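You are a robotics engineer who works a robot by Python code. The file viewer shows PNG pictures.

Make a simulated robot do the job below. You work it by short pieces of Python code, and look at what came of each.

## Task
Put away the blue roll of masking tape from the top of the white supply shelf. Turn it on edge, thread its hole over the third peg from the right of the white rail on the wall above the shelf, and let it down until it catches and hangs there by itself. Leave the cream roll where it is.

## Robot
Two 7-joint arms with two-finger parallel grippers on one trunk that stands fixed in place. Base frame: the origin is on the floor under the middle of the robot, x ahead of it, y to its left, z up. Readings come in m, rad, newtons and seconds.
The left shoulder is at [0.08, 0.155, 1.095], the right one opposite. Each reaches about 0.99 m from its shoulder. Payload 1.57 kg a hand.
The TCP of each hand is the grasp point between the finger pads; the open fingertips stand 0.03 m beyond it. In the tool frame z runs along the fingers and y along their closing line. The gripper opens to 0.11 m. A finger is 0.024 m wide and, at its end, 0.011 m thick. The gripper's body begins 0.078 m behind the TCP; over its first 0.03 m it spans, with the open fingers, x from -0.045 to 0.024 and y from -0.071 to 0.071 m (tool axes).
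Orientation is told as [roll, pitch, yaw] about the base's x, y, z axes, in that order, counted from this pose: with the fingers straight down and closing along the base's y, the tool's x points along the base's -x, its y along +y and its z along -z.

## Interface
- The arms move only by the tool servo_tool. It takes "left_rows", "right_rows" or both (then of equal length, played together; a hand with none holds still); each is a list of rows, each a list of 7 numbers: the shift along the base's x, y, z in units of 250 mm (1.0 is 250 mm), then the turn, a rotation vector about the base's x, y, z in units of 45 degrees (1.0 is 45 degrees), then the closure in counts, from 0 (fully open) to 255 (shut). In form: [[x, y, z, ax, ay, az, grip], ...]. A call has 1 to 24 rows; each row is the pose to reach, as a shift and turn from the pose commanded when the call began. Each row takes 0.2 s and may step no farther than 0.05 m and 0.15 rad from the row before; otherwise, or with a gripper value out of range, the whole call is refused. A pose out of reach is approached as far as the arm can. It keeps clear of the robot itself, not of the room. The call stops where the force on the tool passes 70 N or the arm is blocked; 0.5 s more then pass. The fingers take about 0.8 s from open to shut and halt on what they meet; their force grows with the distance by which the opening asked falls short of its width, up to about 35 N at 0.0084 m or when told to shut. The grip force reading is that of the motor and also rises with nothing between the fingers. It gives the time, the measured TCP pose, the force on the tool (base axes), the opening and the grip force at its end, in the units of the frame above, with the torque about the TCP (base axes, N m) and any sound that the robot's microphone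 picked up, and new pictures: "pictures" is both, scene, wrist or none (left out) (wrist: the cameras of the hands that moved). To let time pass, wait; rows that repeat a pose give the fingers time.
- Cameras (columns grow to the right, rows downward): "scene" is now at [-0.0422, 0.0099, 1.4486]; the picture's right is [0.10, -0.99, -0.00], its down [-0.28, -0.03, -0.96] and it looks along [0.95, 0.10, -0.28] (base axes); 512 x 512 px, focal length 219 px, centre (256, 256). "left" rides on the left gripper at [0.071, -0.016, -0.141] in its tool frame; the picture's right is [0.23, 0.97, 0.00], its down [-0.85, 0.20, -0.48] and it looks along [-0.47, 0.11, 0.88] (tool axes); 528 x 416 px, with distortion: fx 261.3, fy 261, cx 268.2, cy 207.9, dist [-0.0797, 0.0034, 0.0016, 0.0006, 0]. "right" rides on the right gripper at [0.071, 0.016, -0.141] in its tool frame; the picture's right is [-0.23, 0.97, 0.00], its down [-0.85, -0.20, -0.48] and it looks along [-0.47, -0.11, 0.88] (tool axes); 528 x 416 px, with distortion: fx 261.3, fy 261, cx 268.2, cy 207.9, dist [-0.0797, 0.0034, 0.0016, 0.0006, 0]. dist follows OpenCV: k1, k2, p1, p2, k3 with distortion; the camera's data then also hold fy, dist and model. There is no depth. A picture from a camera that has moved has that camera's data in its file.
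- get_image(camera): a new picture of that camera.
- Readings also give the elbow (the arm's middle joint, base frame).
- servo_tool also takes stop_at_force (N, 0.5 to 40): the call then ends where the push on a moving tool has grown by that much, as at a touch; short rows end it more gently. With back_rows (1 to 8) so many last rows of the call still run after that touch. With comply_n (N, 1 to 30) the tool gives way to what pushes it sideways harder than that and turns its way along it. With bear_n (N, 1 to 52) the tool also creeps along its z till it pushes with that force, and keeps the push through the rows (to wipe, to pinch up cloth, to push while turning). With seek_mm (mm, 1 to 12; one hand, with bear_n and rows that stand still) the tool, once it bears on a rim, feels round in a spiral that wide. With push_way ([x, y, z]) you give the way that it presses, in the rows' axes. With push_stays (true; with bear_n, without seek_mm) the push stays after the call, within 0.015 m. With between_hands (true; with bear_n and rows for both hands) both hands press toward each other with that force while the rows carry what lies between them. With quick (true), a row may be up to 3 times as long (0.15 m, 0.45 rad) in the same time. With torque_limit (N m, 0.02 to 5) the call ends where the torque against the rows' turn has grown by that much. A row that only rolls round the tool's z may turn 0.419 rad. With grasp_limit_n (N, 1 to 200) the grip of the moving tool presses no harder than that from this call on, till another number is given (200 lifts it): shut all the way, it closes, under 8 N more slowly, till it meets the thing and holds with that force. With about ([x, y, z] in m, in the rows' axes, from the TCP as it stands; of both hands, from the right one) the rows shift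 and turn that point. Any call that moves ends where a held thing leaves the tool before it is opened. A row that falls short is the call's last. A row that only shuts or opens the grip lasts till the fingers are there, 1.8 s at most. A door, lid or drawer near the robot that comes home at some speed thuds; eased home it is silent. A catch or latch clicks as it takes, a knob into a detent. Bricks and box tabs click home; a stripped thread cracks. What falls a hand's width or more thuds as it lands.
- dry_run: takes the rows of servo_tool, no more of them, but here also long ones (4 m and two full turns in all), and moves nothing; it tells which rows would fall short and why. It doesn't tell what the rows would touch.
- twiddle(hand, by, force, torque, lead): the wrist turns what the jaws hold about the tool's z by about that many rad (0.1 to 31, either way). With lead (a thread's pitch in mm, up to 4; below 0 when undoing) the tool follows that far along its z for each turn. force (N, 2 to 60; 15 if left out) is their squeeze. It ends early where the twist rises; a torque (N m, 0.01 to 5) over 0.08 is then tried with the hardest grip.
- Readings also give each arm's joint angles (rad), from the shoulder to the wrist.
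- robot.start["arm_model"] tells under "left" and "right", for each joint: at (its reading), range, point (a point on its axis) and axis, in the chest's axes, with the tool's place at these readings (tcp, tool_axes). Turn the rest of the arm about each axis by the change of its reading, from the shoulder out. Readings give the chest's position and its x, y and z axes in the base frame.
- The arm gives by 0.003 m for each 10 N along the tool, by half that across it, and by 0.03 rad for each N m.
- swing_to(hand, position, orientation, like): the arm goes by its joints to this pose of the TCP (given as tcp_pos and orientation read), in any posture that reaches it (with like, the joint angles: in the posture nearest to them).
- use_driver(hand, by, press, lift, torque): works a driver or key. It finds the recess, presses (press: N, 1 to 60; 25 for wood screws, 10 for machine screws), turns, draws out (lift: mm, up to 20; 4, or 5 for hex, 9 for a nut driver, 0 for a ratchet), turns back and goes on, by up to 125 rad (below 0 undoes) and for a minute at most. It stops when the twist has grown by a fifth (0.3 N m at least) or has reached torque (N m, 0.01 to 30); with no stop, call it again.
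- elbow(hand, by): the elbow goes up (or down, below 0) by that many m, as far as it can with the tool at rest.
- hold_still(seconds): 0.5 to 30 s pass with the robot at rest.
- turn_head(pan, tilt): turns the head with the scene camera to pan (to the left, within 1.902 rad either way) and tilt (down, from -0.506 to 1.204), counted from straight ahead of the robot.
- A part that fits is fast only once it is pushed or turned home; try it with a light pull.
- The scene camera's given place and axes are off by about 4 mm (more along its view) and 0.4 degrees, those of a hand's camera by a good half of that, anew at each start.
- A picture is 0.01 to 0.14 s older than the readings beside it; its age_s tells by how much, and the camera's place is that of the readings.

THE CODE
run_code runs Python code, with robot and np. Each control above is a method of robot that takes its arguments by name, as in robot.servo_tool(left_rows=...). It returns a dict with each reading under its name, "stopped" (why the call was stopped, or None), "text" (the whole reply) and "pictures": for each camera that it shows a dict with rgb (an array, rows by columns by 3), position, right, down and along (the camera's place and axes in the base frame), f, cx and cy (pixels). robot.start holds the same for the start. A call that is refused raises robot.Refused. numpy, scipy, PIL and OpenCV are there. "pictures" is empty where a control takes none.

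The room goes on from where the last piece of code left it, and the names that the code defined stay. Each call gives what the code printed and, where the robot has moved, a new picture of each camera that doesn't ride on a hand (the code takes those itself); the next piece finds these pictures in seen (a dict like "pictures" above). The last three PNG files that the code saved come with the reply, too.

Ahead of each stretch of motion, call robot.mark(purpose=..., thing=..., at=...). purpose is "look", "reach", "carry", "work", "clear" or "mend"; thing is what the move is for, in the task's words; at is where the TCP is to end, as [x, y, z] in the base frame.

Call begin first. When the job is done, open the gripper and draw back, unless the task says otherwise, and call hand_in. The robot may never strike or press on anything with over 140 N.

Request:
begin()

```text
The code runs in /workdir/runs/start0.
clock: 0.0
left_tcp_pos: [0.4955, 0.1556, 1.341]
left_orientation: [-0.002, 0.0, 0.0]
left_contact_force: [-0.5, -0.7, 0.4]
left_torque: [0.01, 0.02, 0.03]
left_width: 0.1102
left_gripper_force: 0.0
left_joint angles: [-0.155, 0.112, 0.037, 1.285, -0.164, 1.772, 0.162]
left_elbow: [0.1598, 0.2027, 1.4768]
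right_tcp_pos: [0.4936, -0.1555, 1.3404]
right_orientation: [-0.001, 0.001, 0.0]
right_contact_force: [0.2, -0.9, 0.3]
right_torque: [-0.01, 0.04, 0.02]
right_width: 0.1101
right_gripper_force: 0.2
right_joint angles: [-0.258, 0.113, -0.082, 1.285, -0.152, 1.77, 0.148]
right_elbow: [0.1586, -0.199, 1.477]
chest position: [0.0839, 0.0003, 1.0949]
chest axes: [[1.0, 0.0, -0.0026], [0.0, 1.0, 0.0], [0.0026, 0.0, 1.0]]
head pan, tilt: [0.105, 0.281]
at 0 s; pictures: scene
```

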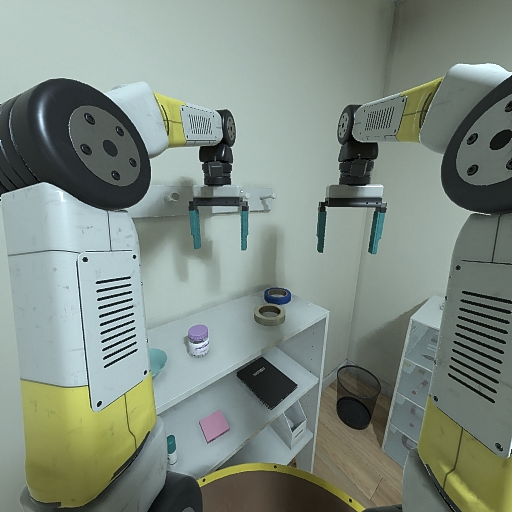

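```python
from PIL import Image
import cv2, json
print(robot.start.keys())
print(robot.start['arm_model'])
P={}
for c in ['scene','left','right']:
    r=robot.get_image(camera=c)
    p=r['pictures'][c]; P[c]=p
    print(c,{k:v for k,v in p.items() if k!='rgb'})
    im=Image.fromarray(p['rgb']); im.resize((im.width*2,im.height*2),Image.LANCZOS).save(f'{c}0.png')
```

```text
dict_keys(['stopped', 'text', 'clock', 'left_tcp_pos', 'left_orientation', 'left_contact_force', 'left_torque', 'left_width', 'left_gripper_force', 'left_joint angles', 'left_elbow', 'right_tcp_pos', 'right_orientation', 'right_contact_force', 'right_torque', 'right_width', 'right_gripper_force', 'right_joint angles', 'right_elbow', 'chest position', 'chest axes', 'head pan, tilt', 'pictures', 'arm_model'])
{'left': {'at': [-0.15533, 0.1124, 0.03735, 1.28439, -0.16476, 1.77151, 0.16179], 'range': [[-2.25147, 2.25147], [-1.46608, 2.05949], [-2.56563, 2.56563], [0.03491, 2.56563], [-2.86234, 2.86234], [-2.00713, 2.00713], [-3.00197, 3.00197]], 'point': [[-0.0025, 0.1311, -0.1478], [-0.0028, 0.155, 0.0003], [0.0099, 0.1716, 0.1161], [0.0772, 0.2024, 0.3833], [0.1782, 0.1923, 0.4431], [0.4067, 0.155, 0.4912], [0.407, 0.155, 0.4212]], 'axis': [[-0.0026, 0.1593, 0.9872], [0.1551, 0.9753, -0.157], [-0.1083, -0.1411, -0.984], [0.1918, 0.9683, -0.16], [-0.9663, 0.1578, -0.2033], [0.161, 0.987, 0.0007], [-0.0041, 0.0, 1.0]], 'slides': [False, False, False, False, False, False, False], 'tcp': [0.4077, 0.155, 0.2482], 'tool_axes': [[-1.0, 0.0, -0.0041], [0.0, 1.0, 0.0], [0.0041, 0.0, -1.0]]}, 'right': {'at': [-0.25848, 0.11275, -0.08203, 1.28439, -0.15149, 1.76941, 0.14853], 'range': [[-2.25147, 2.25147], [-1.46608, 2.05949], [-2.56563, 2.56563], [0.03491, 2.56563], [-2.86234, 2.86234], [-2.00713, 2.00713], [-3.00197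, 3.00197]], 'point': [[-0.0025, -0.1311, -0.1478], [-0.0028, -0.155, 0.0003], [0.0096, -0.1703, 0.1163], [0.0765, -0.1987, 0.3839], [0.1776, -0.1894, 0.4436], [0.4067, -0.155, 0.4912], [0.407, -0.155, 0.4212]], 'axis': [[0.0026, 0.1593, -0.9872], [-0.2561, 0.9544, 0.1534], [0.1062, -0.1299, 0.9858], [-0.1765, 0.9732, 0.1473], [0.9687, 0.1452, 0.2014], [-0.1481, 0.989, -0.0006], [0.0041, 0.0, -1.0]], 'slides': [False, False, False, False, False, False, False], 'tcp': [0.4077, -0.155, 0.2482], 'tool_axes': [[-1.0, -0.0001, -0.0041], [-0.0001, 1.0, 0.0], [0.0041, 0.0, -1.0]]}}
scene {'position': array([-0.0422,  0.0099,  1.4486]), 'right': array([ 1.050e-01, -9.945e-01, -3.000e-04]), 'down': array([-0.2786, -0.0292, -0.96  ]), 'along': array([ 0.9547,  0.1009, -0.2801]), 'f': 218.8, 'cx': 256.0, 'cy': 256.0, 'age_s': 0.033}
left {'position': array([0.4253, 0.1395, 1.4815]), 'right': array([-2.274e-01,  9.738e-01, -4.000e-04]), 'down': array([0.8556, 0.2   , 0.4774]), 'along': array([ 0.465 ,  0.1082, -0.8787]), 'f': 261.3, 'cx': 268.2, 'cy': 207.9, 'fy': 261.0, 'dist': array([-0.0797,  0.0034,  0.0016,  0.0006,  0.    ]), 'model': 'radial', 'age_s': 0.024}
right {'position': array([ 0.424 , -0.1375,  1.4822]), 'right': array([ 2.279e-01,  9.737e-01, -1.000e-04]), 'down': array([ 0.8555, -0.2002,  0.4774]), 'along': array([ 0.4649, -0.1088, -0.8787]), 'f': 261.3, 'cx': 268.2, 'cy': 207.9, 'fy': 261.0, 'dist': array([-0.0797,  0.0034,  0.0016,  0.0006,  0.    ]), 'model': 'radial', 'age_s': 0.04}
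at 0 s; pictures: scene0.png, left0.png, right0.png
```

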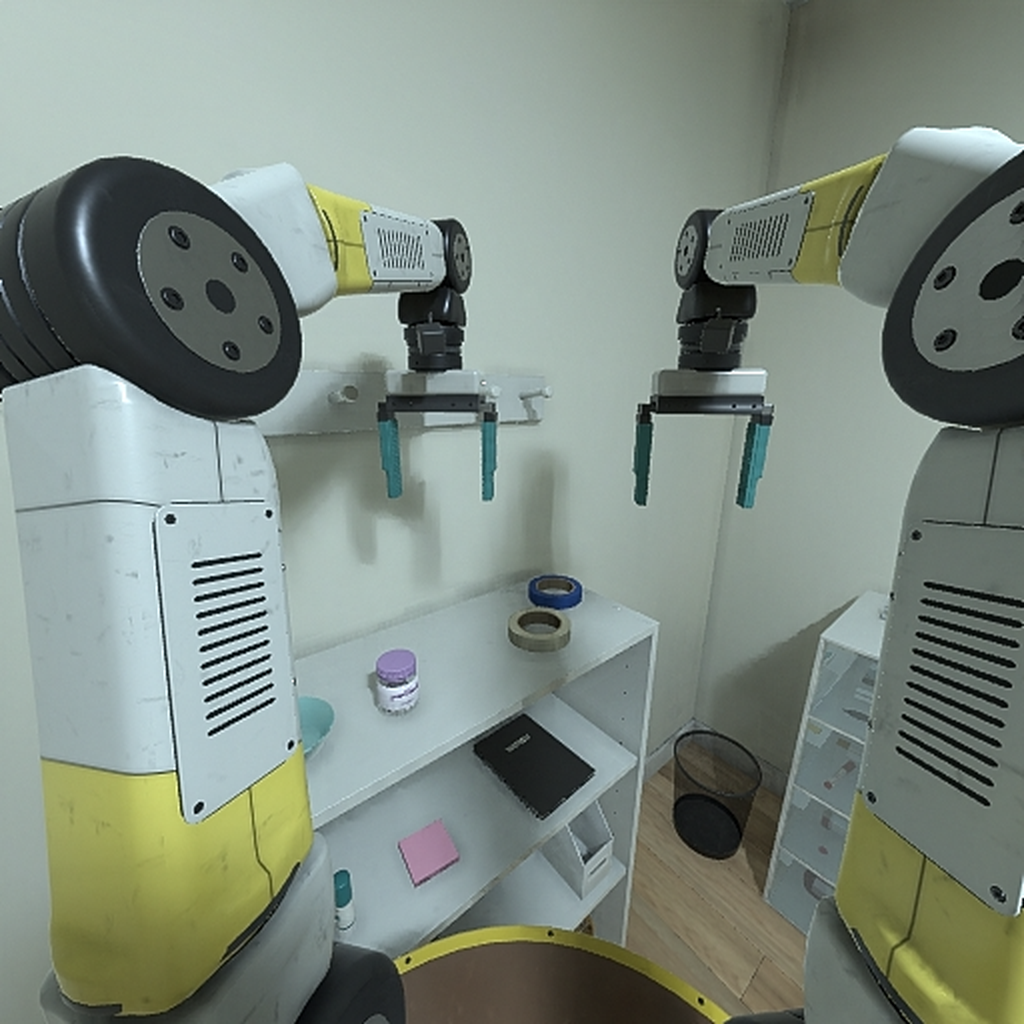

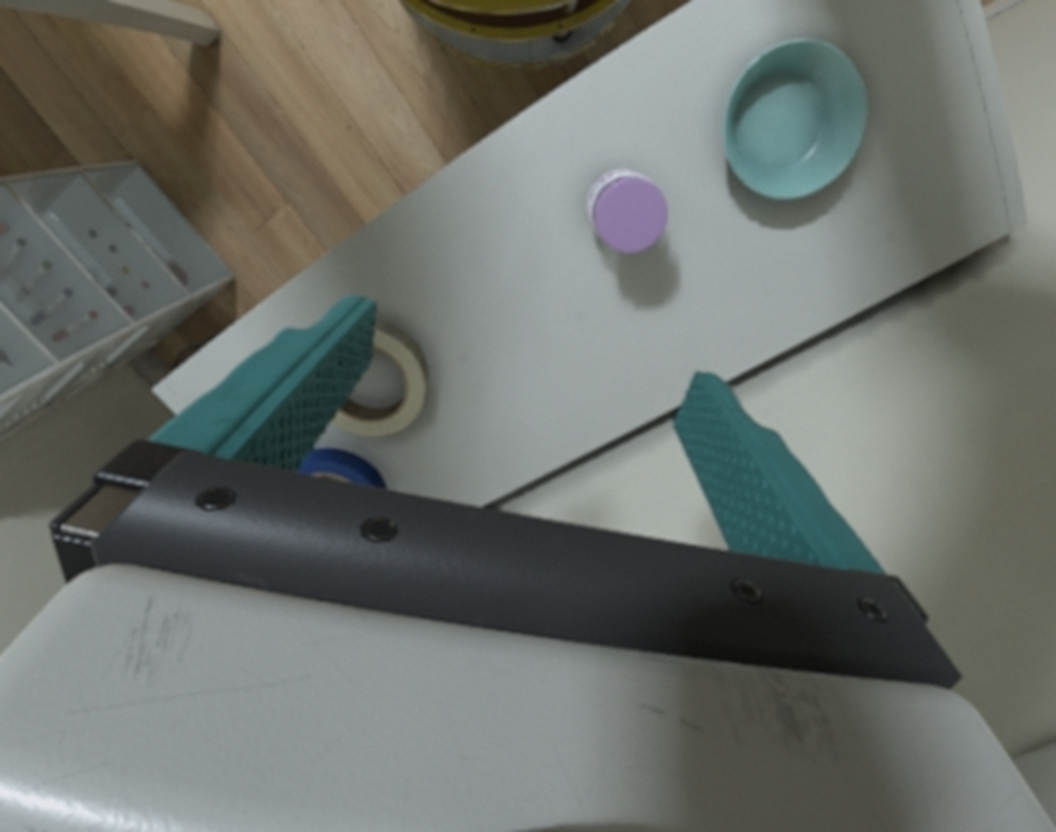

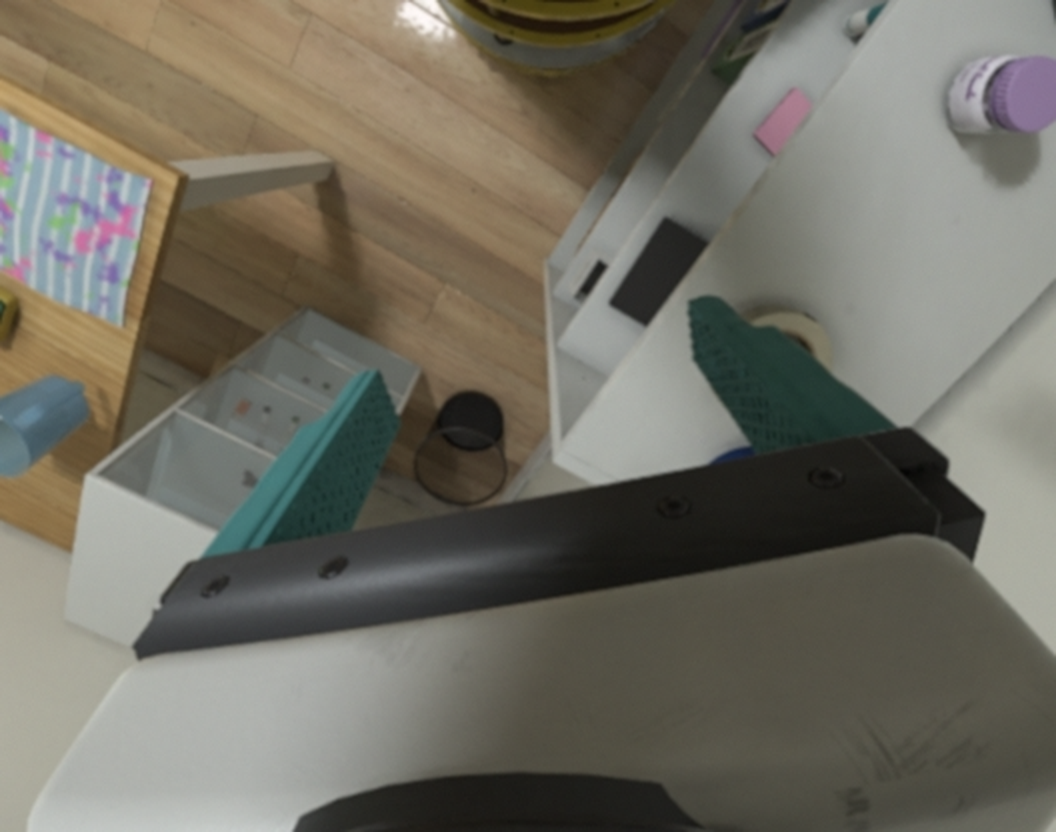

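```python
def crop(p,box,s,name):
    im=Image.fromarray(p['rgb']).crop(box); im=im.resize((im.width*s,im.height*s),Image.BICUBIC); im.save(name)
def ray(p,u,v):
    if 'dist' in p:
        K=np.array([[p['f'],0,p['cx']],[0,p['fy'],p['cy']],[0,0,1]])
        x,y=cv2.undistortPoints(np.array([[[u,v]]],float),K,np.array(p['dist']))[0,0]
    else:
        x=(u-p['cx'])/p['f']; y=(v-p['cy'])/p['f']
    d=p['along']+x*p['right']+y*p['down']
    return np.array(p['position']),d/np.linalg.norm(d)
def proj(p,X):
    X=np.atleast_2d(X)-p['position']
    c=np.stack([X@p['right'],X@p['down'],X@p['along']],1)
    if 'dist' in p:
        K=np.array([[p['f'],0,p['cx']],[0,p['fy'],p['cy']],[0,0,1]])
        return cv2.projectPoints(c,np.zeros(3),np.zeros(3),K,np.array(p['dist']))[0][:,0]
    return np.stack([c[:,0]/c[:,2]*p['f']+p['cx'],c[:,1]/c[:,2]*p['f']+p['cy']],1)
def tri(rs):
    A=np.zeros((3,3));b=np.zeros(3)
    for o,d in rs:
        M=np.eye(3)-np.outer(d,d);A+=M;b+=M@o
    X=np.linalg.solve(A,b)
    return X,[round(float(np.linalg.norm(np.cross(X-o,d))),4) for o,d in rs]
def onz(p,u,v,z):
    o,d=ray(p,u,v); return o+d*(z-o[2])/d[2]
np.set_printoptions(precision=4,suppress=True)
print('jar',tri([ray(P['scene'],198,330.5),ray(P['left'],315.5,106.5),ray(P['right'],515,47)]))
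print('corner',tri([ray(P['scene'],329,312),ray(P['left'],76.5,195),ray(P['right'],276.5,230)]))
crop(P['scene'],(120,160,300,250),6,'a.png')
crop(P['scene'],(230,265,340,345),9,'b.png')
crop(P['left'],(120,140,250,260),7,'c.png')
```

```text
jar (array([0.4578, 0.2195, 1.0828]), [0.0036, 0.0023, 0.0018])
corner (array([ 0.7303, -0.1927,  1.0113]), [0.005, 0.0064, 0.0019])
at 0 s; pictures: a.png, b.png, c.png
```

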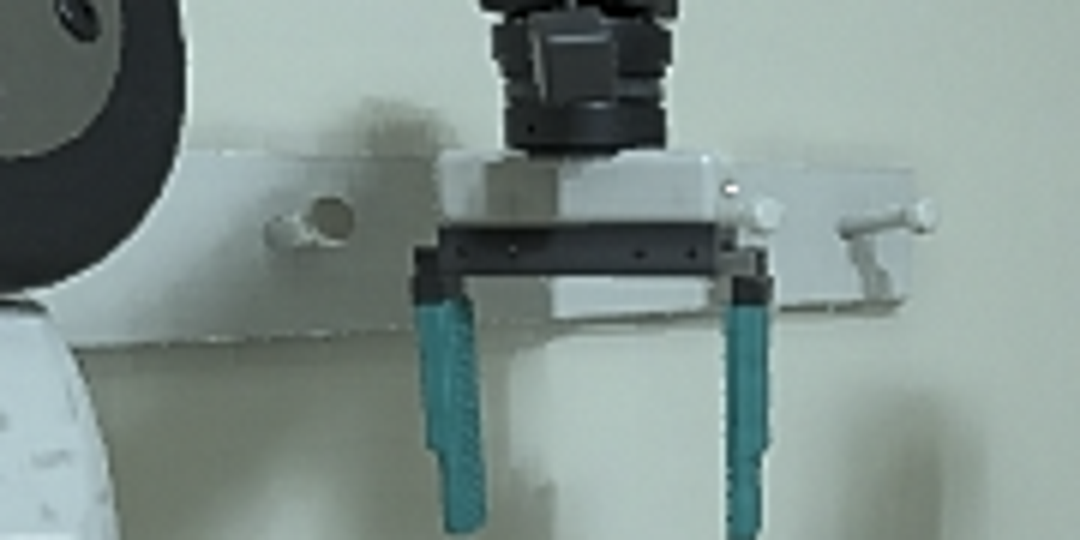

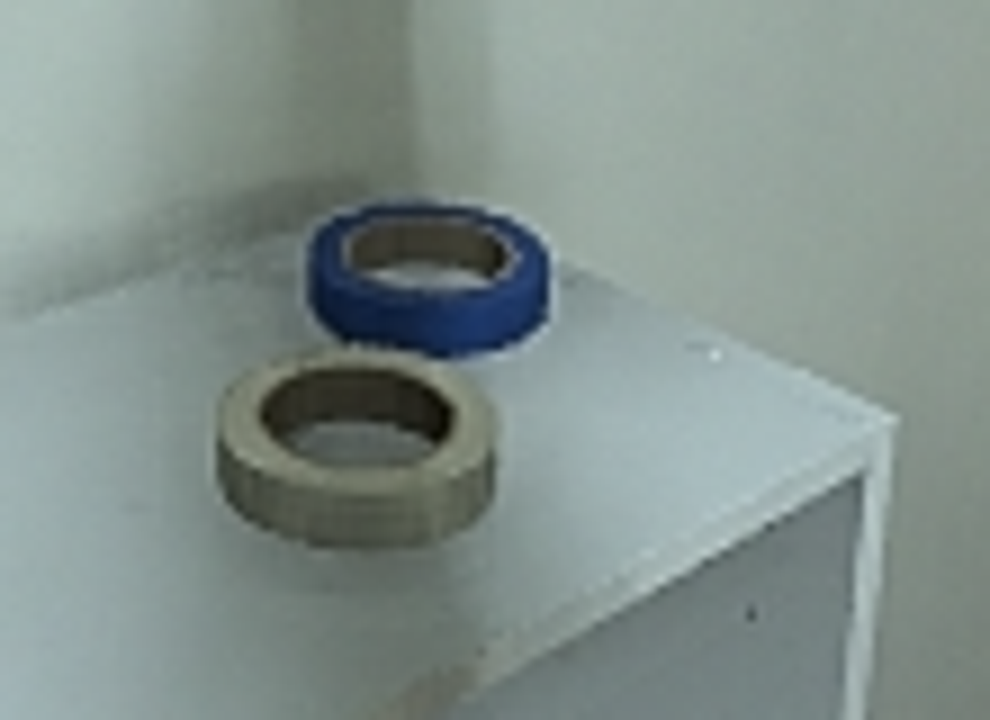

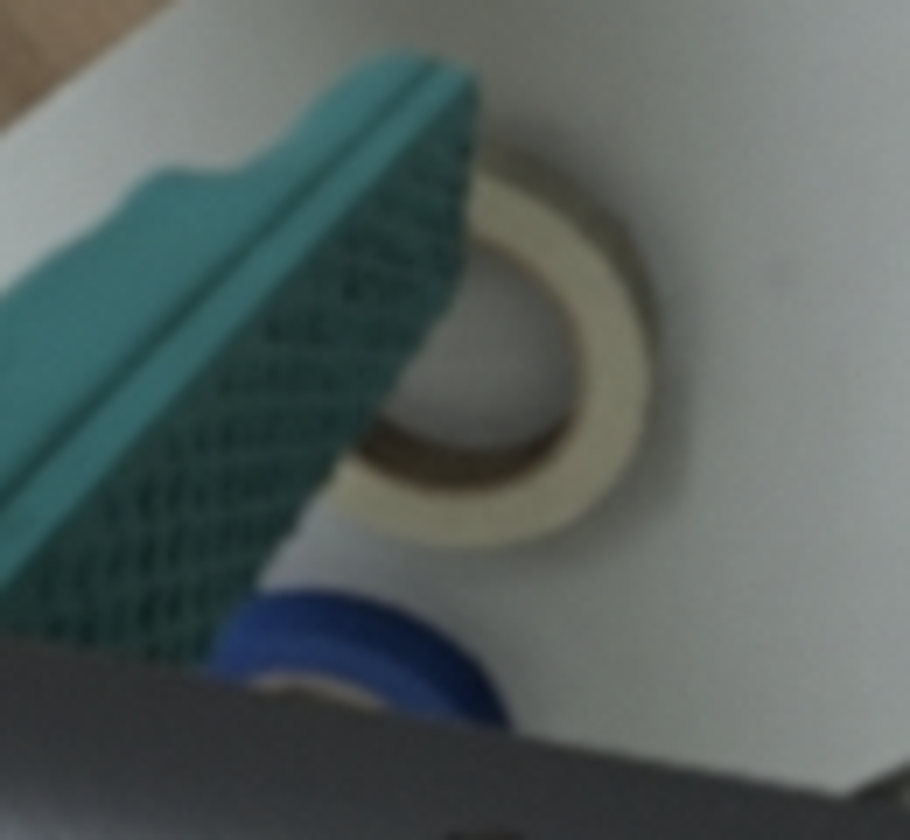

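```python
for z in [1.0,1.01,1.02]:
    print('z',z)
    print(' front L',onz(P['left'],76.5,195,z),onz(P['left'],346,0,z))
    print(' front R',onz(P['right'],276.5,230,z),onz(P['right'],444,2,z))
    print(' front S',onz(P['scene'],329,311.5,z),onz(P['scene'],157,409,z))
    print(' back L',onz(P['left'],241,253,z),onz(P['left'],504,117,z))
    print(' back R',onz(P['right'],457,213,z),onz(P['right'],527,139,z))
    s=P['scene']
    def f(x,y): return onz(s,230+x/9-.5,265+y/9-.5,z+.024)
    print(' blue',f(307,255),f(552,255),f(430,200),f(430,310),f(430,252), 'inner',f(347,253),f(510,255))
    print(' cream',f(217,420),f(498,420),f(358,415),'inner',f(260,415),f(457,415))
    print(' cream L',onz(P['left'],120+460/7-.5,140+358/7-.5,z+.024),onz(P['left'],120+652/7-.5,140+370/7-.5,z+.024),onz(P['left'],120+465/7-.5,140+548/7-.5,z+.024))
```

```text
z 1.0
 front L [ 0.7423 -0.2083  1.    ] [0.2986 0.232  1.    ]
 front R [ 0.7373 -0.192   1.    ] [0.3801 0.1581 1.    ]
 front S [ 0.7451 -0.1942  1.    ] [0.2937 0.2601 1.    ]
 back L [0.8106 0.1644 1.    ] [0.3861 0.589  1.    ]
 back R [0.7865 0.2077 1.    ] [0.6428 0.3434 1.    ]
 blue [0.8339 0.0689 1.024 ] [ 0.8464 -0.05    1.024 ] [0.9052 0.01   1.024 ] [0.7826 0.0085 1.024 ] [0.8435 0.0092 1.024 ] inner [0.8382 0.0496 1.024 ] [ 0.8443 -0.0296  1.024 ]
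 cream [0.6761 0.0948 1.024 ] [ 0.6882 -0.0206  1.024 ] [0.6862 0.0371 1.024 ] inner [0.6819 0.0775 1.024 ] [ 0.6904 -0.0038  1.024 ]
 cream L [0.6668 0.0303 1.024 ] [0.6584 0.0831 1.024 ] [0.7283 0.0366 1.024 ]
z 1.01
 front L [ 0.7357 -0.2011  1.01  ] [0.3013 0.2301 1.01  ]
 front R [ 0.7308 -0.1909  1.01  ] [0.381 0.152 1.01 ]
 front S [ 0.7275 -0.1897  1.01  ] [0.2863 0.2545 1.01  ]
 back L [0.8026 0.1639 1.01  ] [0.387  0.5797 1.01  ]
 back R [0.779  0.2005 1.01  ] [0.6383 0.3335 1.01  ]
 blue [0.8133 0.0675 1.034 ] [ 0.8255 -0.0486  1.034 ] [0.8829 0.01   1.034 ] [0.7632 0.0085 1.034 ] [0.8227 0.0093 1.034 ] inner [0.8174 0.0487 1.034 ] [ 0.8234 -0.0287  1.034 ]
 cream [0.6592 0.0928 1.034 ] [ 0.671  -0.0199  1.034 ] [0.669  0.0364 1.034 ] inner [0.6649 0.0759 1.034 ] [ 0.6732 -0.0035  1.034 ]
 cream L [0.6615 0.0327 1.034 ] [0.6534 0.0844 1.034 ] [0.7216 0.0389 1.034 ]
z 1.02
 front L [ 0.7292 -0.1939  1.02  ] [0.3039 0.2282 1.02  ]
 front R [ 0.7243 -0.1898  1.02  ] [0.3819 0.1458 1.02  ]
 front S [ 0.71   -0.1851  1.02  ] [0.2788 0.2489 1.02  ]
 back L [0.7946 0.1634 1.02  ] [0.3878 0.5704 1.02  ]
 back R [0.7714 0.1934 1.02  ] [0.6338 0.3235 1.02  ]
 blue [0.7927 0.0661 1.044 ] [ 0.8046 -0.0472  1.044 ] [0.8606 0.01   1.044 ] [0.7438 0.0086 1.044 ] [0.8018 0.0093 1.044 ] inner [0.7967 0.0477 1.044 ] [ 0.8025 -0.0278  1.044 ]
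 cream [0.6423 0.0908 1.044 ] [ 0.6538 -0.0192  1.044 ] [0.6518 0.0358 1.044 ] inner [0.6478 0.0743 1.044 ] [ 0.6559 -0.0031  1.044 ]
 cream L [0.6563 0.0351 1.044 ] [0.6483 0.0856 1.044 ] [0.715  0.0411 1.044 ]
at 0 s; pictures: none, as the robot has not moved
```

```python
from scipy.spatial.transform import Rotation as Rot, Slerp
n=np.array([1,1,0])/2**.5; t=np.array([-1,1,0])/2**.5; ez=np.array([0,0,1.])
def onn(p,u,v,c):
    o,d=ray(p,u,v); return o+d*(c-o@n)/(d@n)
def ntz(X): X=np.asarray(X); return np.array([X@n,X@t,X[...,2]]).T
def W(a,b,z): return a*n+b*t+z*ez
s=P['scene']
for nm,u,v,c in [('b1',260.8,197.5,.68),('t1',273.2,195.3,.615),('t2',247,195.3,.615),('t4',174.5,196.2,.615),('b4',166.5,198.5,.68)]:
    X=onn(s,u,v,c); print(nm,X,ntz(X))
R0=np.diag([-1.,1,-1])
def RR(rpy): return Rot.from_euler('xyz',rpy).as_matrix()@R0
cmd={'p':np.array(robot.start['left_tcp_pos']),'R':RR(robot.start['left_orientation'])}
def row(p,R,g,base=None):
    b=base or cmd
    return list((np.array(p)-b['p'])/.25)+list(Rot.from_matrix(R@b['R'].T).as_rotvec()/(np.pi/4))+[float(g)]
d2r=np.pi/180
Rg=RR([0,-12*d2r,45*d2r])
C=np.array([.818,.009,1.024])
pg=C+.047*t-Rg[:,2]*.022
pre=pg-Rg[:,2]*.085
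Rh=RR([0,-95*d2r,45*d2r])
ph=W(.63,-.34+.047,1.41)
print(pg,pre,ph)
r=robot.dry_run(left_rows=[row(pre,Rg,139),row(pg,Rg,139),row(pg+.06*ez-.02*n,Rg,139),row(ph-.12*n,Rh,139),row(ph,Rh,139)])
print(r['text'])
```

```text
b1 [0.8745 0.0871 1.4278] [ 0.68   -0.5568  1.4278]
t1 [0.8339 0.0359 1.437 ] [ 0.615  -0.5643  1.437 ]
t2 [0.745  0.1247 1.4381] [ 0.615  -0.4386  1.4381]
t4 [0.5659 0.3038 1.4378] [ 0.615  -0.1853  1.4378]
b4 [0.6103 0.3513 1.4303] [ 0.68   -0.1831  1.4303]
[0.7815 0.039  1.0455] [0.769  0.0265 1.1287] [0.6527 0.2383 1.41  ]
left hand would fall short: row 4, 5 (row 4: the arm would meet the other arm; short by 0.203 m and 0.785 rad; another posture of the arm reaches the last pose)
at 0 s; pictures: scene
```

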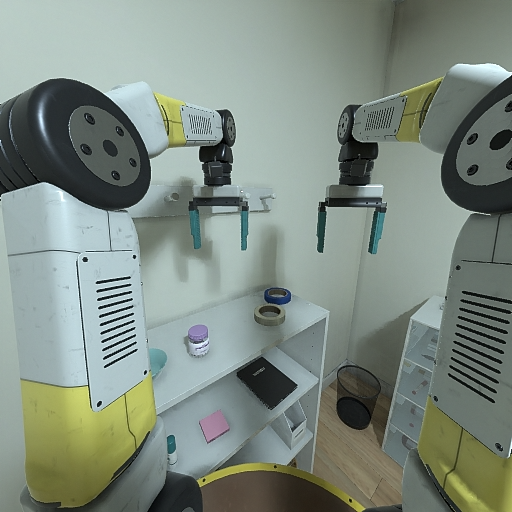

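```python
def Rp(pitch,yaw=45): return RR([0,-pitch*d2r,yaw*d2r])
print(ntz(pg))
def test(wps,verbose=True):
    rows=[row(pre,Rg,139),row(pg,Rg,139)]+[row(p,R,139) for p,R in wps]
    r=robot.dry_run(left_rows=rows); print(r['text']); return r
r=test([(W(.57,-.525,1.10),Rp(12)),(W(.55,-.44,1.17),Rp(25)),(W(.54,-.34,1.25),Rp(50)),(W(.53,-.28,1.34),Rp(75)),(W(.53,-.263,1.43),Rp(95)),(W(.63,-.263,1.43),Rp(95)),(W(.63,-.263,1.39),Rp(95)),(W(.5,-.263,1.39),Rp(95))])
print(r.keys())
r=test([(W(.57,-.525,1.10),Rp(12)),(W(.55,-.44,1.17),Rp(25)),(W(.54,-.34,1.25),Rp(50)),(W(.53,-.28,1.34),Rp(80)),(W(.53,-.263,1.43),Rp(102)),(W(.63,-.263,1.43),Rp(102)),(W(.63,-.263,1.39),Rp(102)),(W(.5,-.263,1.37),Rp(102))])
```

```text
[ 0.5802 -0.525   1.0455]
every row is in reach
dict_keys(['stopped', 'text', 'every row is in reach', 'pictures'])
every row is in reach
at 0 s; pictures: scene
```

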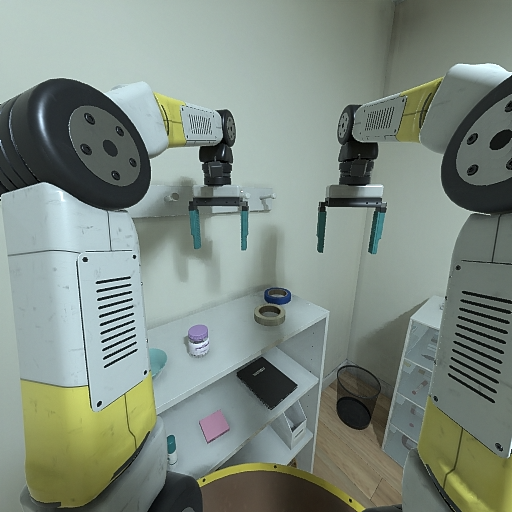

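```python
from scipy.interpolate import PchipInterpolator, CubicSpline
from scipy.spatial.transform import RotationSpline
cmd['g']=0
def plan(wps,g,N,ease=True):
    ps=np.array([cmd['p']]+[w[0] for w in wps]); Rs=Rot.from_matrix([cmd['R']]+[w[1] for w in wps])
    seg=np.maximum(np.linalg.norm(np.diff(ps,axis=0),axis=1)/.05,(Rs[1:]*Rs[:-1].inv()).magnitude()/.15)+1e-6
    s=np.r_[0,np.cumsum(seg)]; s/=s[-1]
    fp=PchipInterpolator(s,ps)
    rv=(Rs*Rs[0].inv()).as_rotvec(); fr=PchipInterpolator(s,rv)
    k=np.arange(N)+.5
    ramp=max(1,N*.25)
    v=np.minimum(1,np.minimum(k,N-k)/ramp) if ease else np.ones(N)
    u=np.cumsum(v)/v.sum()
    rows=[row(fp(x),(Rot.from_rotvec(fr(x))*Rs[0]).as_matrix(),round(cmd['g']+(g-cmd['g'])*min(1,x*1.4))) for x in u]
    a=np.array([[0]*7]+rows); print('max step',np.linalg.norm(np.diff(a[:,:3],axis=0),axis=1).max()*.25,np.linalg.norm(np.diff(a[:,3:6],axis=0),axis=1).max()*np.pi/4)
    return rows
def show(r):
    print('stopped',r['stopped'])
    print('\n'.join(l for l in r['text'].split('\n') if not l.startswith(('right_','chest'))))
def go(wps,g,N,ease=True,**kw):
    rows=plan(wps,g,N,ease)
    r=robot.servo_tool(left_rows=rows,**kw)
    if r['stopped']: cmd.update(p=np.array(r['left_tcp_pos']),R=RR(r['left_orientation']),g=g)
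    else: cmd.update(p=np.array(wps[-1][0]),R=wps[-1][1],g=g)
    show(r); return r
def save(p,name,s=2):
    im=Image.fromarray(p['rgb']); im.resize((im.width*s,im.height*s),Image.LANCZOS).save(name)
robot.mark(purpose='reach',thing='blue roll of masking tape',at=[float(x) for x in pg])
mid=(cmd['p']+pre)/2+np.array([0,0,.025])
r=go([(mid,Rp(7,26)),(pre,Rg)],139,14)
L1=robot.get_image(camera='left')['pictures']['left']; S1=robot.get_image(camera='scene')['pictures']['scene']
save(L1,'a.png'); save(S1,'b.png')
```

```text
max step 0.035525528625468594 0.10246477404958669
stopped None
clock: 4.0
left_tcp_pos: [0.7678, 0.0257, 1.1305]
left_orientation: [0.002, -0.209, 0.784]
left_contact_force: [0.3, -1.1, -0.5]
left_torque: [0.02, -0.01, 0.02]
left_width: 0.0496
left_gripper_force: 0.0
left_joint angles: [-0.339, 0.897, -0.089, 0.696, -0.269, 1.492, 1.07]
left_elbow: [0.3904, 0.0848, 1.3268]
left joints allow a turn about the tool's z of: [4.189, -2.094]
head pan, tilt: [0.105, 0.281]
at 4 s; pictures: scene, a.png, b.png
```

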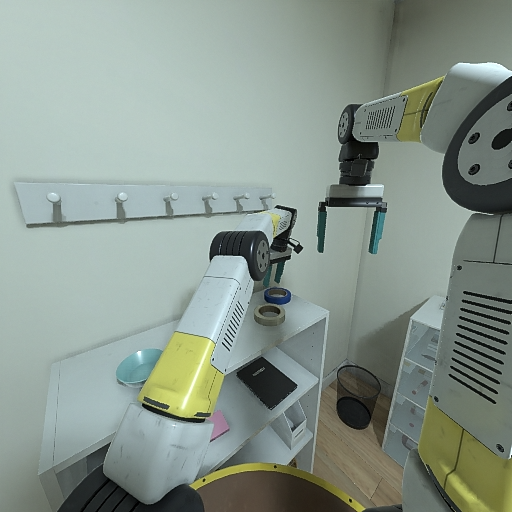

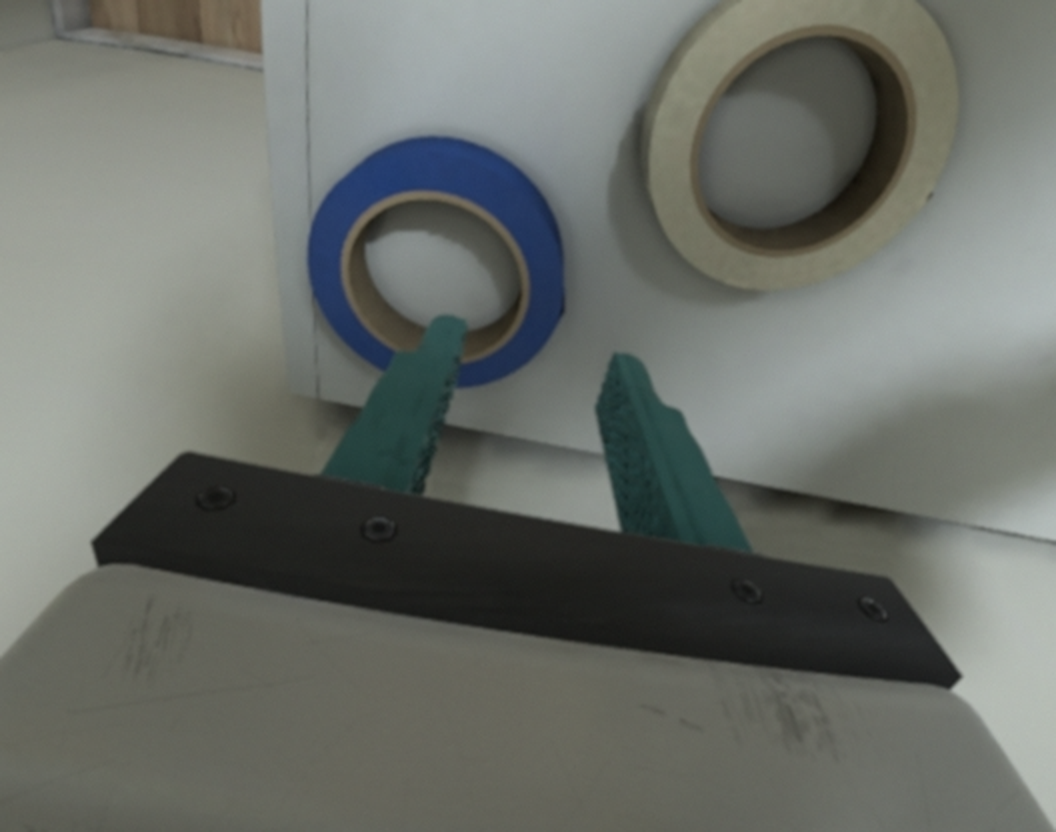

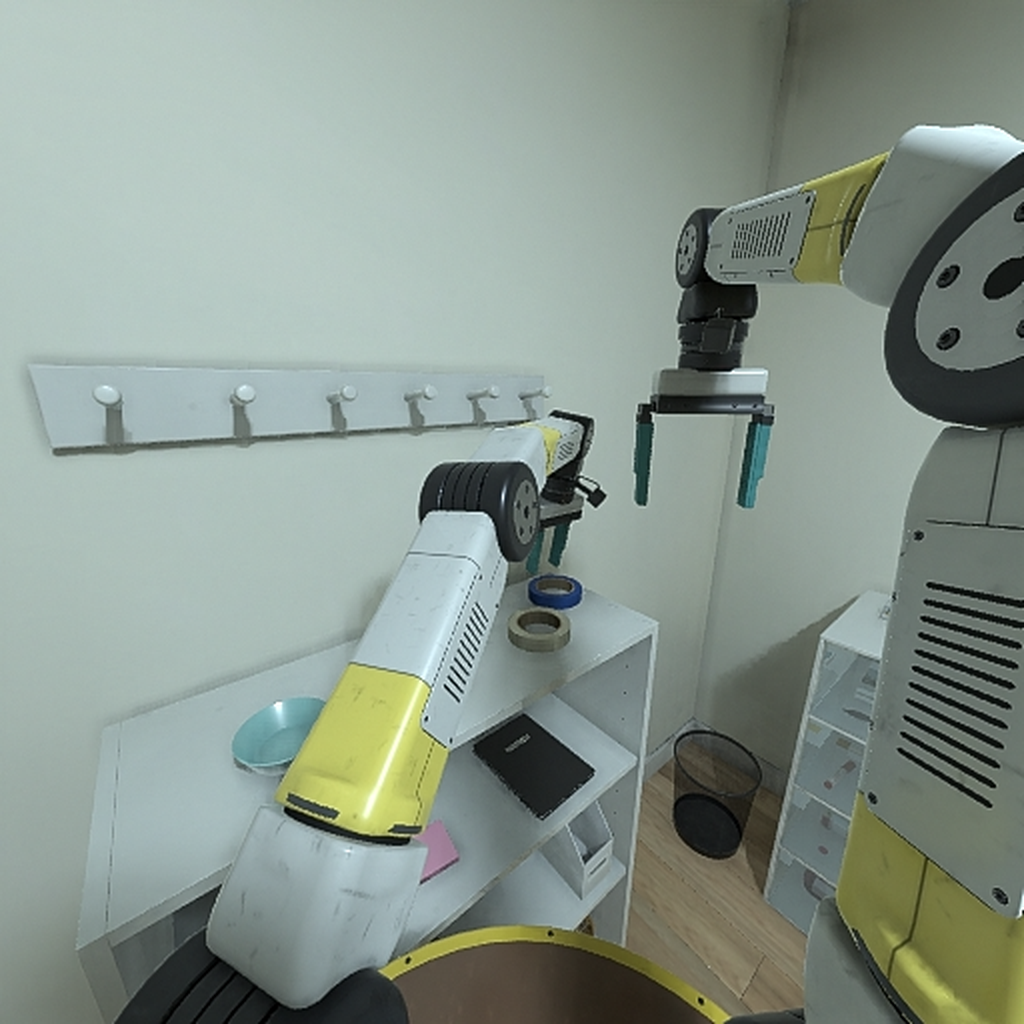

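```python
from scipy.optimize import least_squares
from scipy.ndimage import map_coordinates
def circ(Pts):
    A=np.c_[2*Pts[:,0],2*Pts[:,1],np.ones(len(Pts))]; b=(Pts[:,:2]**2).sum(1)
    x=np.linalg.lstsq(A,b,rcond=None)[0]; r=np.sqrt(x[2]+x[0]**2+x[1]**2)
    return x[:2],r,np.std(np.linalg.norm(Pts[:,:2]-x[:2],axis=1))
im=L1['rgb'].astype(float); bl=im[...,2]-(im[...,0]+im[...,1])/2
inner=[];outer=[];angs=[]
for a in np.arange(0,360,6):
    if 66<=a<=120: continue
    rr=np.arange(25,80,.25); u=217+rr*np.cos(a*d2r); v=137+rr*np.sin(a*d2r)
    pr=map_coordinates(bl,[v,u],order=1); th=pr.max()*.45; i=np.where(pr>th)[0]
    inner.append((u[i[0]],v[i[0]])); outer.append((u[i[-1]],v[i[-1]])); angs.append(a)
angs=np.array(angs)
cream_in=[(692,165),(703,120),(735,70),(780,37),(825,26),(870,37),(900,67),(914,115),(903,170),(868,218),(820,248),(775,255),(725,238),(700,205)]
for z in [1.025,1.03,1.035,1.04,1.045]:
    I=np.array([onz(L1,*q,z) for q in inner]); O=np.array([onz(L1,*q,z) for q in outer])[(angs>40)&(angs<200)]
    Cc=np.array([onz(L1,q[0]/2-.25,q[1]/2-.25,z) for q in cream_in])
    print(z,circ(I),circ(O),'\n  cream',circ(Cc),'L0',onz(P['left'],120+460/7-.5,140+358/7-.5,z),'S',onz(S1,230+358/9-.5,265+415/9-.5,z),'Sblue',onz(S1,230+429/9-.5,265+252/9-.5,z))
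for z in [1.0,1.005,1.01,1.015]:
    print(z,'back',ntz(onz(L1,160,200,z)),ntz(onz(L1,360,239,z)),ntz(onz(L1,526,270.5,z)),'L0',ntz(onz(P['left'],241,253,z)),ntz(onz(P['left'],504,117,z)),'side',ntz(onz(L1,131,20,z)),ntz(onz(L1,144,195,z)))
crop(L1,(140,55,300,205),6,'a.png'); crop(S1,(150,175,290,230),8,'b.png')
```

```text
1.025 (array([0.8195, 0.0107]), np.float64(0.04604440656720697), np.float64(0.00011108534076448531)) (array([0.8194, 0.0103]), np.float64(0.06128953278738056), np.float64(0.00014829217945730496)) 
  cream (array([0.653 , 0.0399]), np.float64(0.04425269318449847), np.float64(0.0002386085248261051)) L0 [0.6663 0.0305 1.025 ] S [0.6845 0.0366 1.025 ] Sblue [0.841  0.0093 1.025 ]
1.03 (array([0.8171, 0.0093]), np.float64(0.045030659174702184), np.float64(0.00010863960450811879)) (array([0.817 , 0.0089]), np.float64(0.05994013752564988), np.float64(0.00014502727017818778)) 
  cream (array([0.6542, 0.0379]), np.float64(0.04327839346665275), np.float64(0.0002333551447110409)) L0 [0.6636 0.0317 1.03  ] S [0.6759 0.0362 1.03  ] Sblue [0.8305 0.0093 1.03  ]
1.035 (array([0.8146, 0.0078]), np.float64(0.044016911782209414), np.float64(0.00010619386825173778)) (array([0.8145, 0.0075]), np.float64(0.05859074226393488), np.float64(0.00014176236089907034)) 
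  cream (array([0.6554, 0.0358]), np.float64(0.04230409374880076), np.float64(0.0002281017645959797)) L0 [0.661  0.0329 1.035 ] S [0.6673 0.0359 1.035 ] Sblue [0.8201 0.0093 1.035 ]
1.04 (array([0.8122, 0.0064]), np.float64(0.04300316438970431), np.float64(0.00010374813199537445)) (array([0.8121, 0.0061]), np.float64(0.05724134700220536), np.float64(0.00013849745161995713)) 
  cream (array([0.6567, 0.0338]), np.float64(0.04132979403095739), np.float64(0.0002228483844809178)) L0 [0.6584 0.0341 1.04  ] S [0.6588 0.0356 1.04  ] Sblue [0.8097 0.0093 1.04  ]
1.045 (array([0.8098, 0.005 ]), np.float64(0.04198941699720653), np.float64(0.00010130239573899447)) (array([0.8097, 0.0047]), np.float64(0.05589195174048437), np.float64(0.00013523254234084668)) 
  cream (array([0.6579, 0.0317]), np.float64(0.04035549431311445), np.float64(0.00021759500436585173)) L0 [0.6557 0.0353 1.045 ] S [0.6502 0.0353 1.045 ] Sblue [0.7993 0.0093 1.045 ]
1.0 back [ 0.6976 -0.6403  1.    ] [ 0.6975 -0.3666  1.    ] [ 0.6969 -0.0595  1.    ] L0 [ 0.6894 -0.4569  1.    ] [0.6896 0.1435 1.    ] side [ 0.502  -0.6604  1.    ] [ 0.6945 -0.6608  1.    ]
1.005 back [ 0.693  -0.6383  1.005 ] [ 0.6928 -0.37    1.005 ] [ 0.6923 -0.0691  1.005 ] L0 [ 0.6864 -0.4543  1.005 ] [0.6865 0.1399 1.005 ] side [ 0.5012 -0.658   1.005 ] [ 0.6899 -0.6584  1.005 ]
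1.01 back [ 0.6884 -0.6363  1.01  ] [ 0.6882 -0.3735  1.01  ] [ 0.6876 -0.0786  1.01  ] L0 [ 0.6834 -0.4516  1.01  ] [0.6835 0.1363 1.01  ] side [ 0.5005 -0.6556  1.01  ] [ 0.6853 -0.656   1.01  ]
1.015 back [ 0.6837 -0.6343  1.015 ] [ 0.6835 -0.3769  1.015 ] [ 0.683  -0.0881  1.015 ] L0 [ 0.6804 -0.449   1.015 ] [0.6805 0.1327 1.015 ] side [ 0.4997 -0.6532  1.015 ] [ 0.6808 -0.6536  1.015 ]
at 4 s; pictures: a.png, b.png
```

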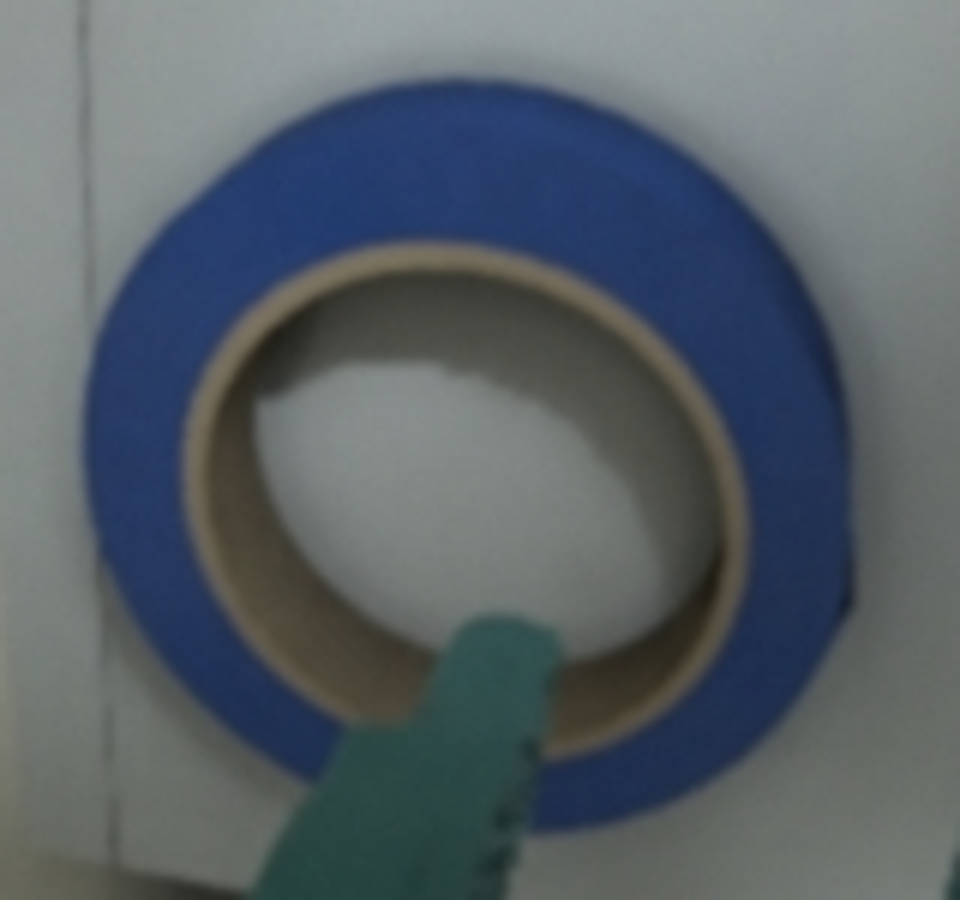

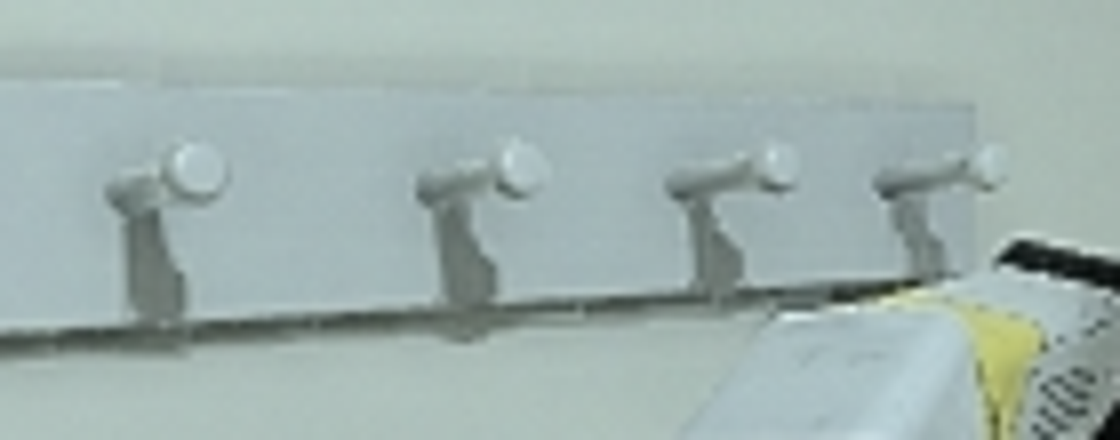

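```python
cv=lambda q:(140+q[0]/6-.5,55+q[1]/6-.5)
topin=[(207,480),(235,380),(320,297),(440,270),(570,305),(680,405),(725,520),(700,640),(620,712),(300,665),(230,570)]
botin=[(254,420),(268,500),(330,592),(420,655),(600,660),(680,620)]
for zt in [1.036,1.040,1.044]:
    c,ri,e=circ(np.array([onz(L1,*cv(q),zt) for q in topin]))
    f=lambda z:[np.linalg.norm(onz(L1,*cv(q),z[0])[:2]-c)-ri for q in botin]
    s_=least_squares(f,[1.01]); print(zt,c,ri,e,s_.x,np.round(s_.fun,4))
print('tab',ntz(onz(L1,*cv((852,603)),1.04)),ntz(np.array([.812,.006,1.04])))
# overlay in scene + first left view
def ring(c,r,z): a=np.linspace(0,2*np.pi,90); return np.c_[c[0]+r*np.cos(a),c[1]+r*np.sin(a),np.full(90,z)]
def overlay(p,box,s,curves,name):
    im=np.array(Image.fromarray(p['rgb']).crop(box).resize(((box[2]-box[0])*s,(box[3]-box[1])*s),Image.BICUBIC))
    for X in curves:
        for u,v in proj(p,X): cv2.circle(im,(int((u+.5-box[0])*s),int((v+.5-box[1])*s)),1,(255,0,0),-1)
    Image.fromarray(im).save(name)
cs=[ring((.8122,.0063),.0572,1.04),ring((.8122,.0063),.0572,1.016),ring((.8122,.0063),.043,1.04),ring((.6567,.0338),.0413,1.04)]
overlay(S1,(240,275,310,335),12,cs,'a.png'); overlay(P['left'],(130,150,230,260),8,cs,'b.png')
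```

```text
1.036 [0.8139 0.0074] 0.039231499539041634 0.00026796562868052187 [1.0139] [ 0.      0.     -0.0004  0.0001 -0.0004  0.0011]
1.04 [0.8119 0.0063] 0.038505326479549136 0.0002630055985337171 [1.0183] [ 0.      0.     -0.0004  0.0001 -0.0004  0.0011]
1.044 [0.81   0.0052] 0.03777915342005073 0.0002580455683869355 [1.0227] [ 0.      0.     -0.0004  0.0001 -0.0004  0.0011]
tab [ 0.5766 -0.5109  1.04  ] [ 0.5784 -0.5699  1.04  ]
at 4 s; pictures: a.png, b.png
```

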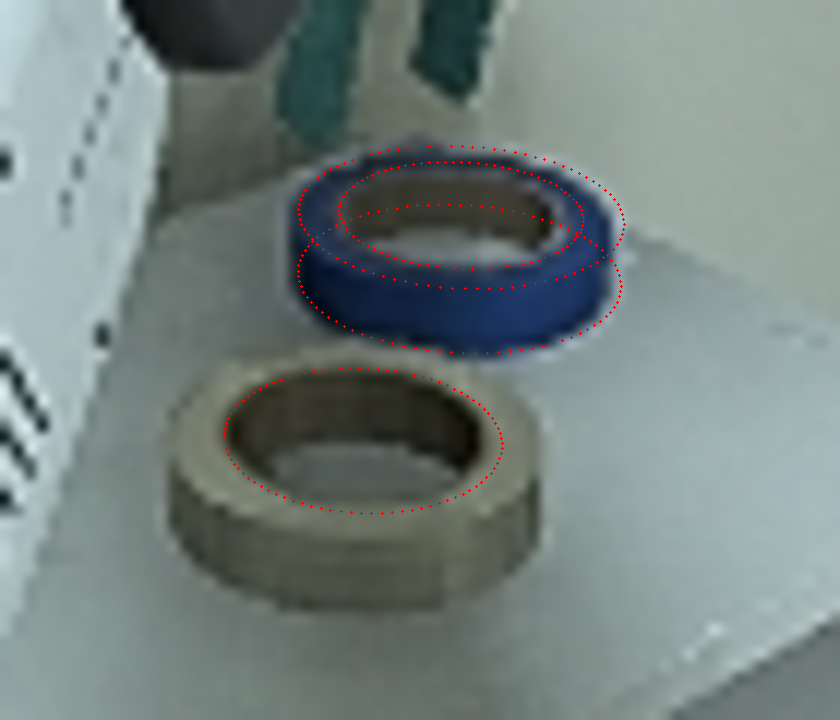

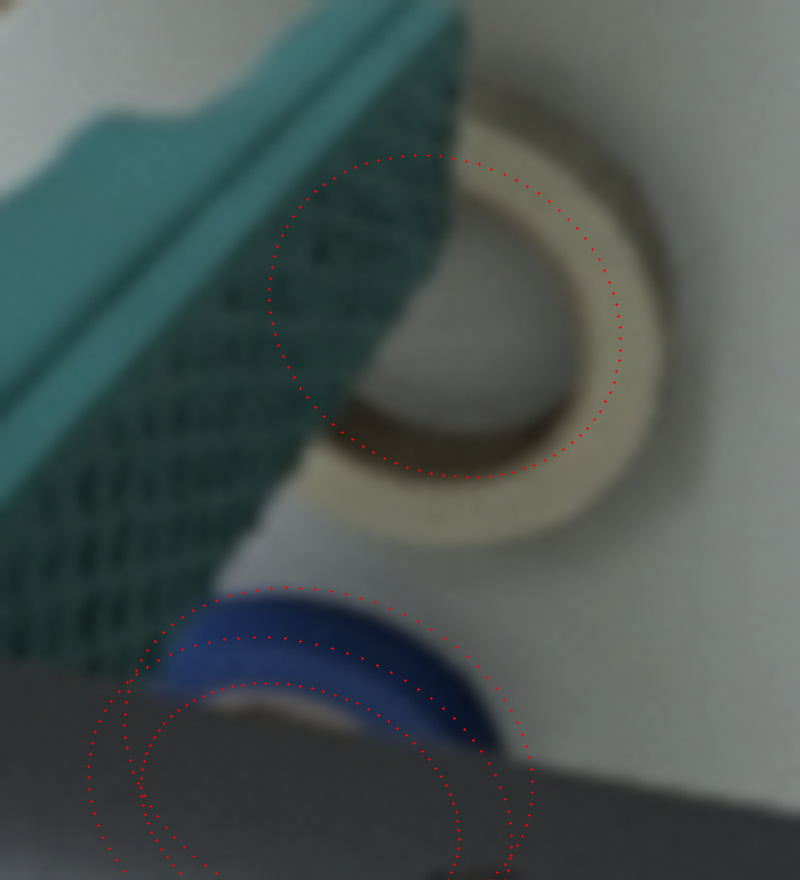

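```python
cmd['p']=np.array(r['left_tcp_pos'])
C=np.array([.812,.0063,1.031])
Rg=Rp(5)
pg=C+.0466*t-Rg[:,2]*.021
print(pg,robot.dry_run(left_rows=[row(pg,Rg,139)])['text'])
robot.mark(purpose='reach',thing='blue roll of masking tape',at=[float(x) for x in pg])
r=go([(pg-Rp(6)[:,2]*.03,Rp(6)),(pg,Rg)],145,7,pictures='wrist')
L2=robot.get_image(camera='left')['pictures']['left']
overlay(L2,(0,0,528,416),2,cs,'a.png')
```

```text
[0.7778 0.038  1.0519] every row is in reach
max step 0.01522907469930247 0.03503036465303918
stopped None
clock: 5.7
left_tcp_pos: [0.7743, 0.0386, 1.0738]
left_orientation: [-0.041, -0.087, 0.786]
left_contact_force: [-8.6, 4.4, 43.8]
left_torque: [-1.04, -0.37, -0.06]
left_width: 0.0488
left_gripper_force: 0.0
left_joint angles: [-0.243, 0.949, -0.037, 0.726, -0.178, 1.422, 1.023]
left_elbow: [0.4133, 0.1072, 1.3023]
left joints allow a turn about the tool's z of: [4.189, -2.094]
head pan, tilt: [0.105, 0.281]
at 6 s; pictures: scene, a.png
```

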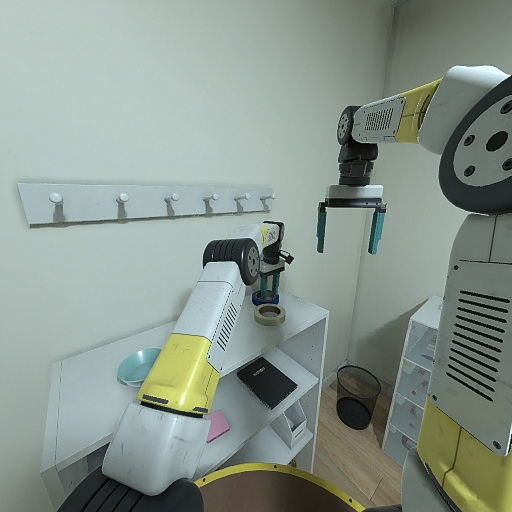

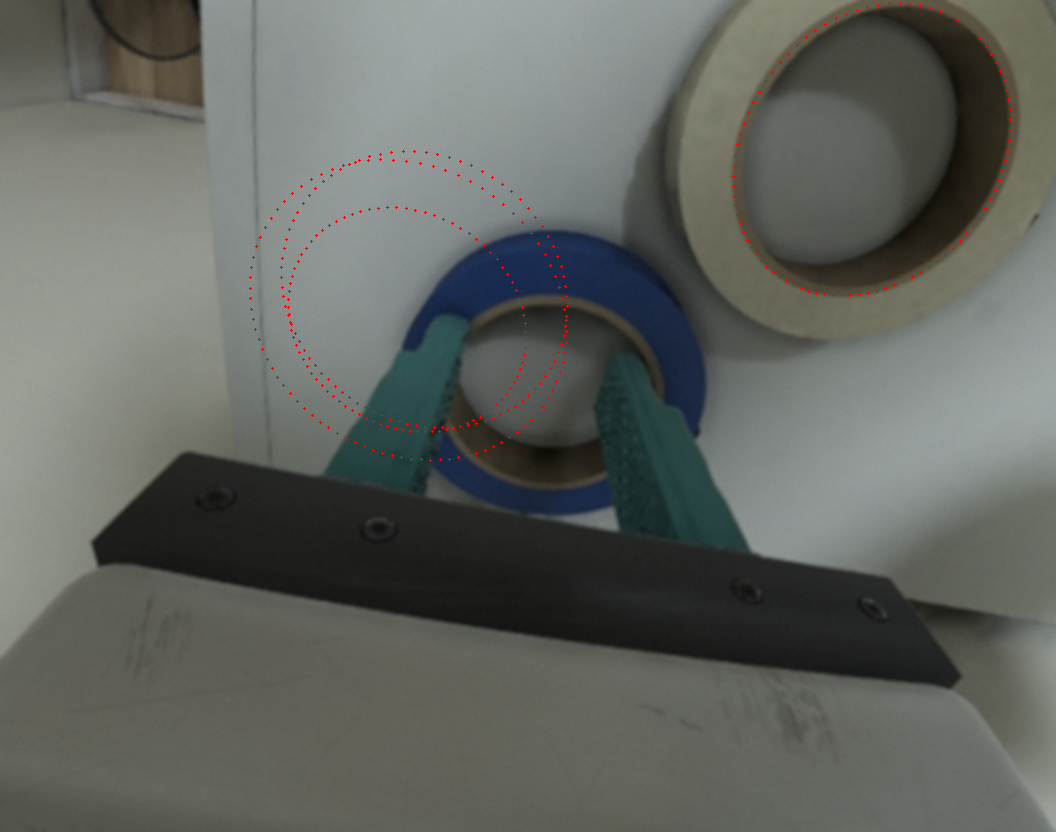

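```python
up=pg-Rg[:,2]*.055
robot.mark(purpose='mend',thing='blue roll of masking tape',at=[float(x) for x in up])
r=go([(up,Rg)],145,4)
L3=robot.get_image(camera='left')['pictures']['left']
overlay(L3,(0,0,528,416),2,cs,'a.png')
```

```text
max step 0.018333333333333507 7.578667235536134e-17
stopped None
clock: 7.1
left_tcp_pos: [0.7738, 0.0351, 1.1049]
left_orientation: [0.003, -0.087, 0.782]
left_contact_force: [-0.1, 0.6, 0.8]
left_torque: [-0.01, 0.01, 0.0]
left_width: 0.0469
left_gripper_force: 0.0
left_joint angles: [-0.265, 0.997, -0.051, 0.545, -0.19, 1.59, 1.011]
left_elbow: [0.4213, 0.0934, 1.2892]
left joints allow a turn about the tool's z of: [4.189, -2.094]
head pan, tilt: [0.105, 0.281]
at 7 s; pictures: scene, a.png
```

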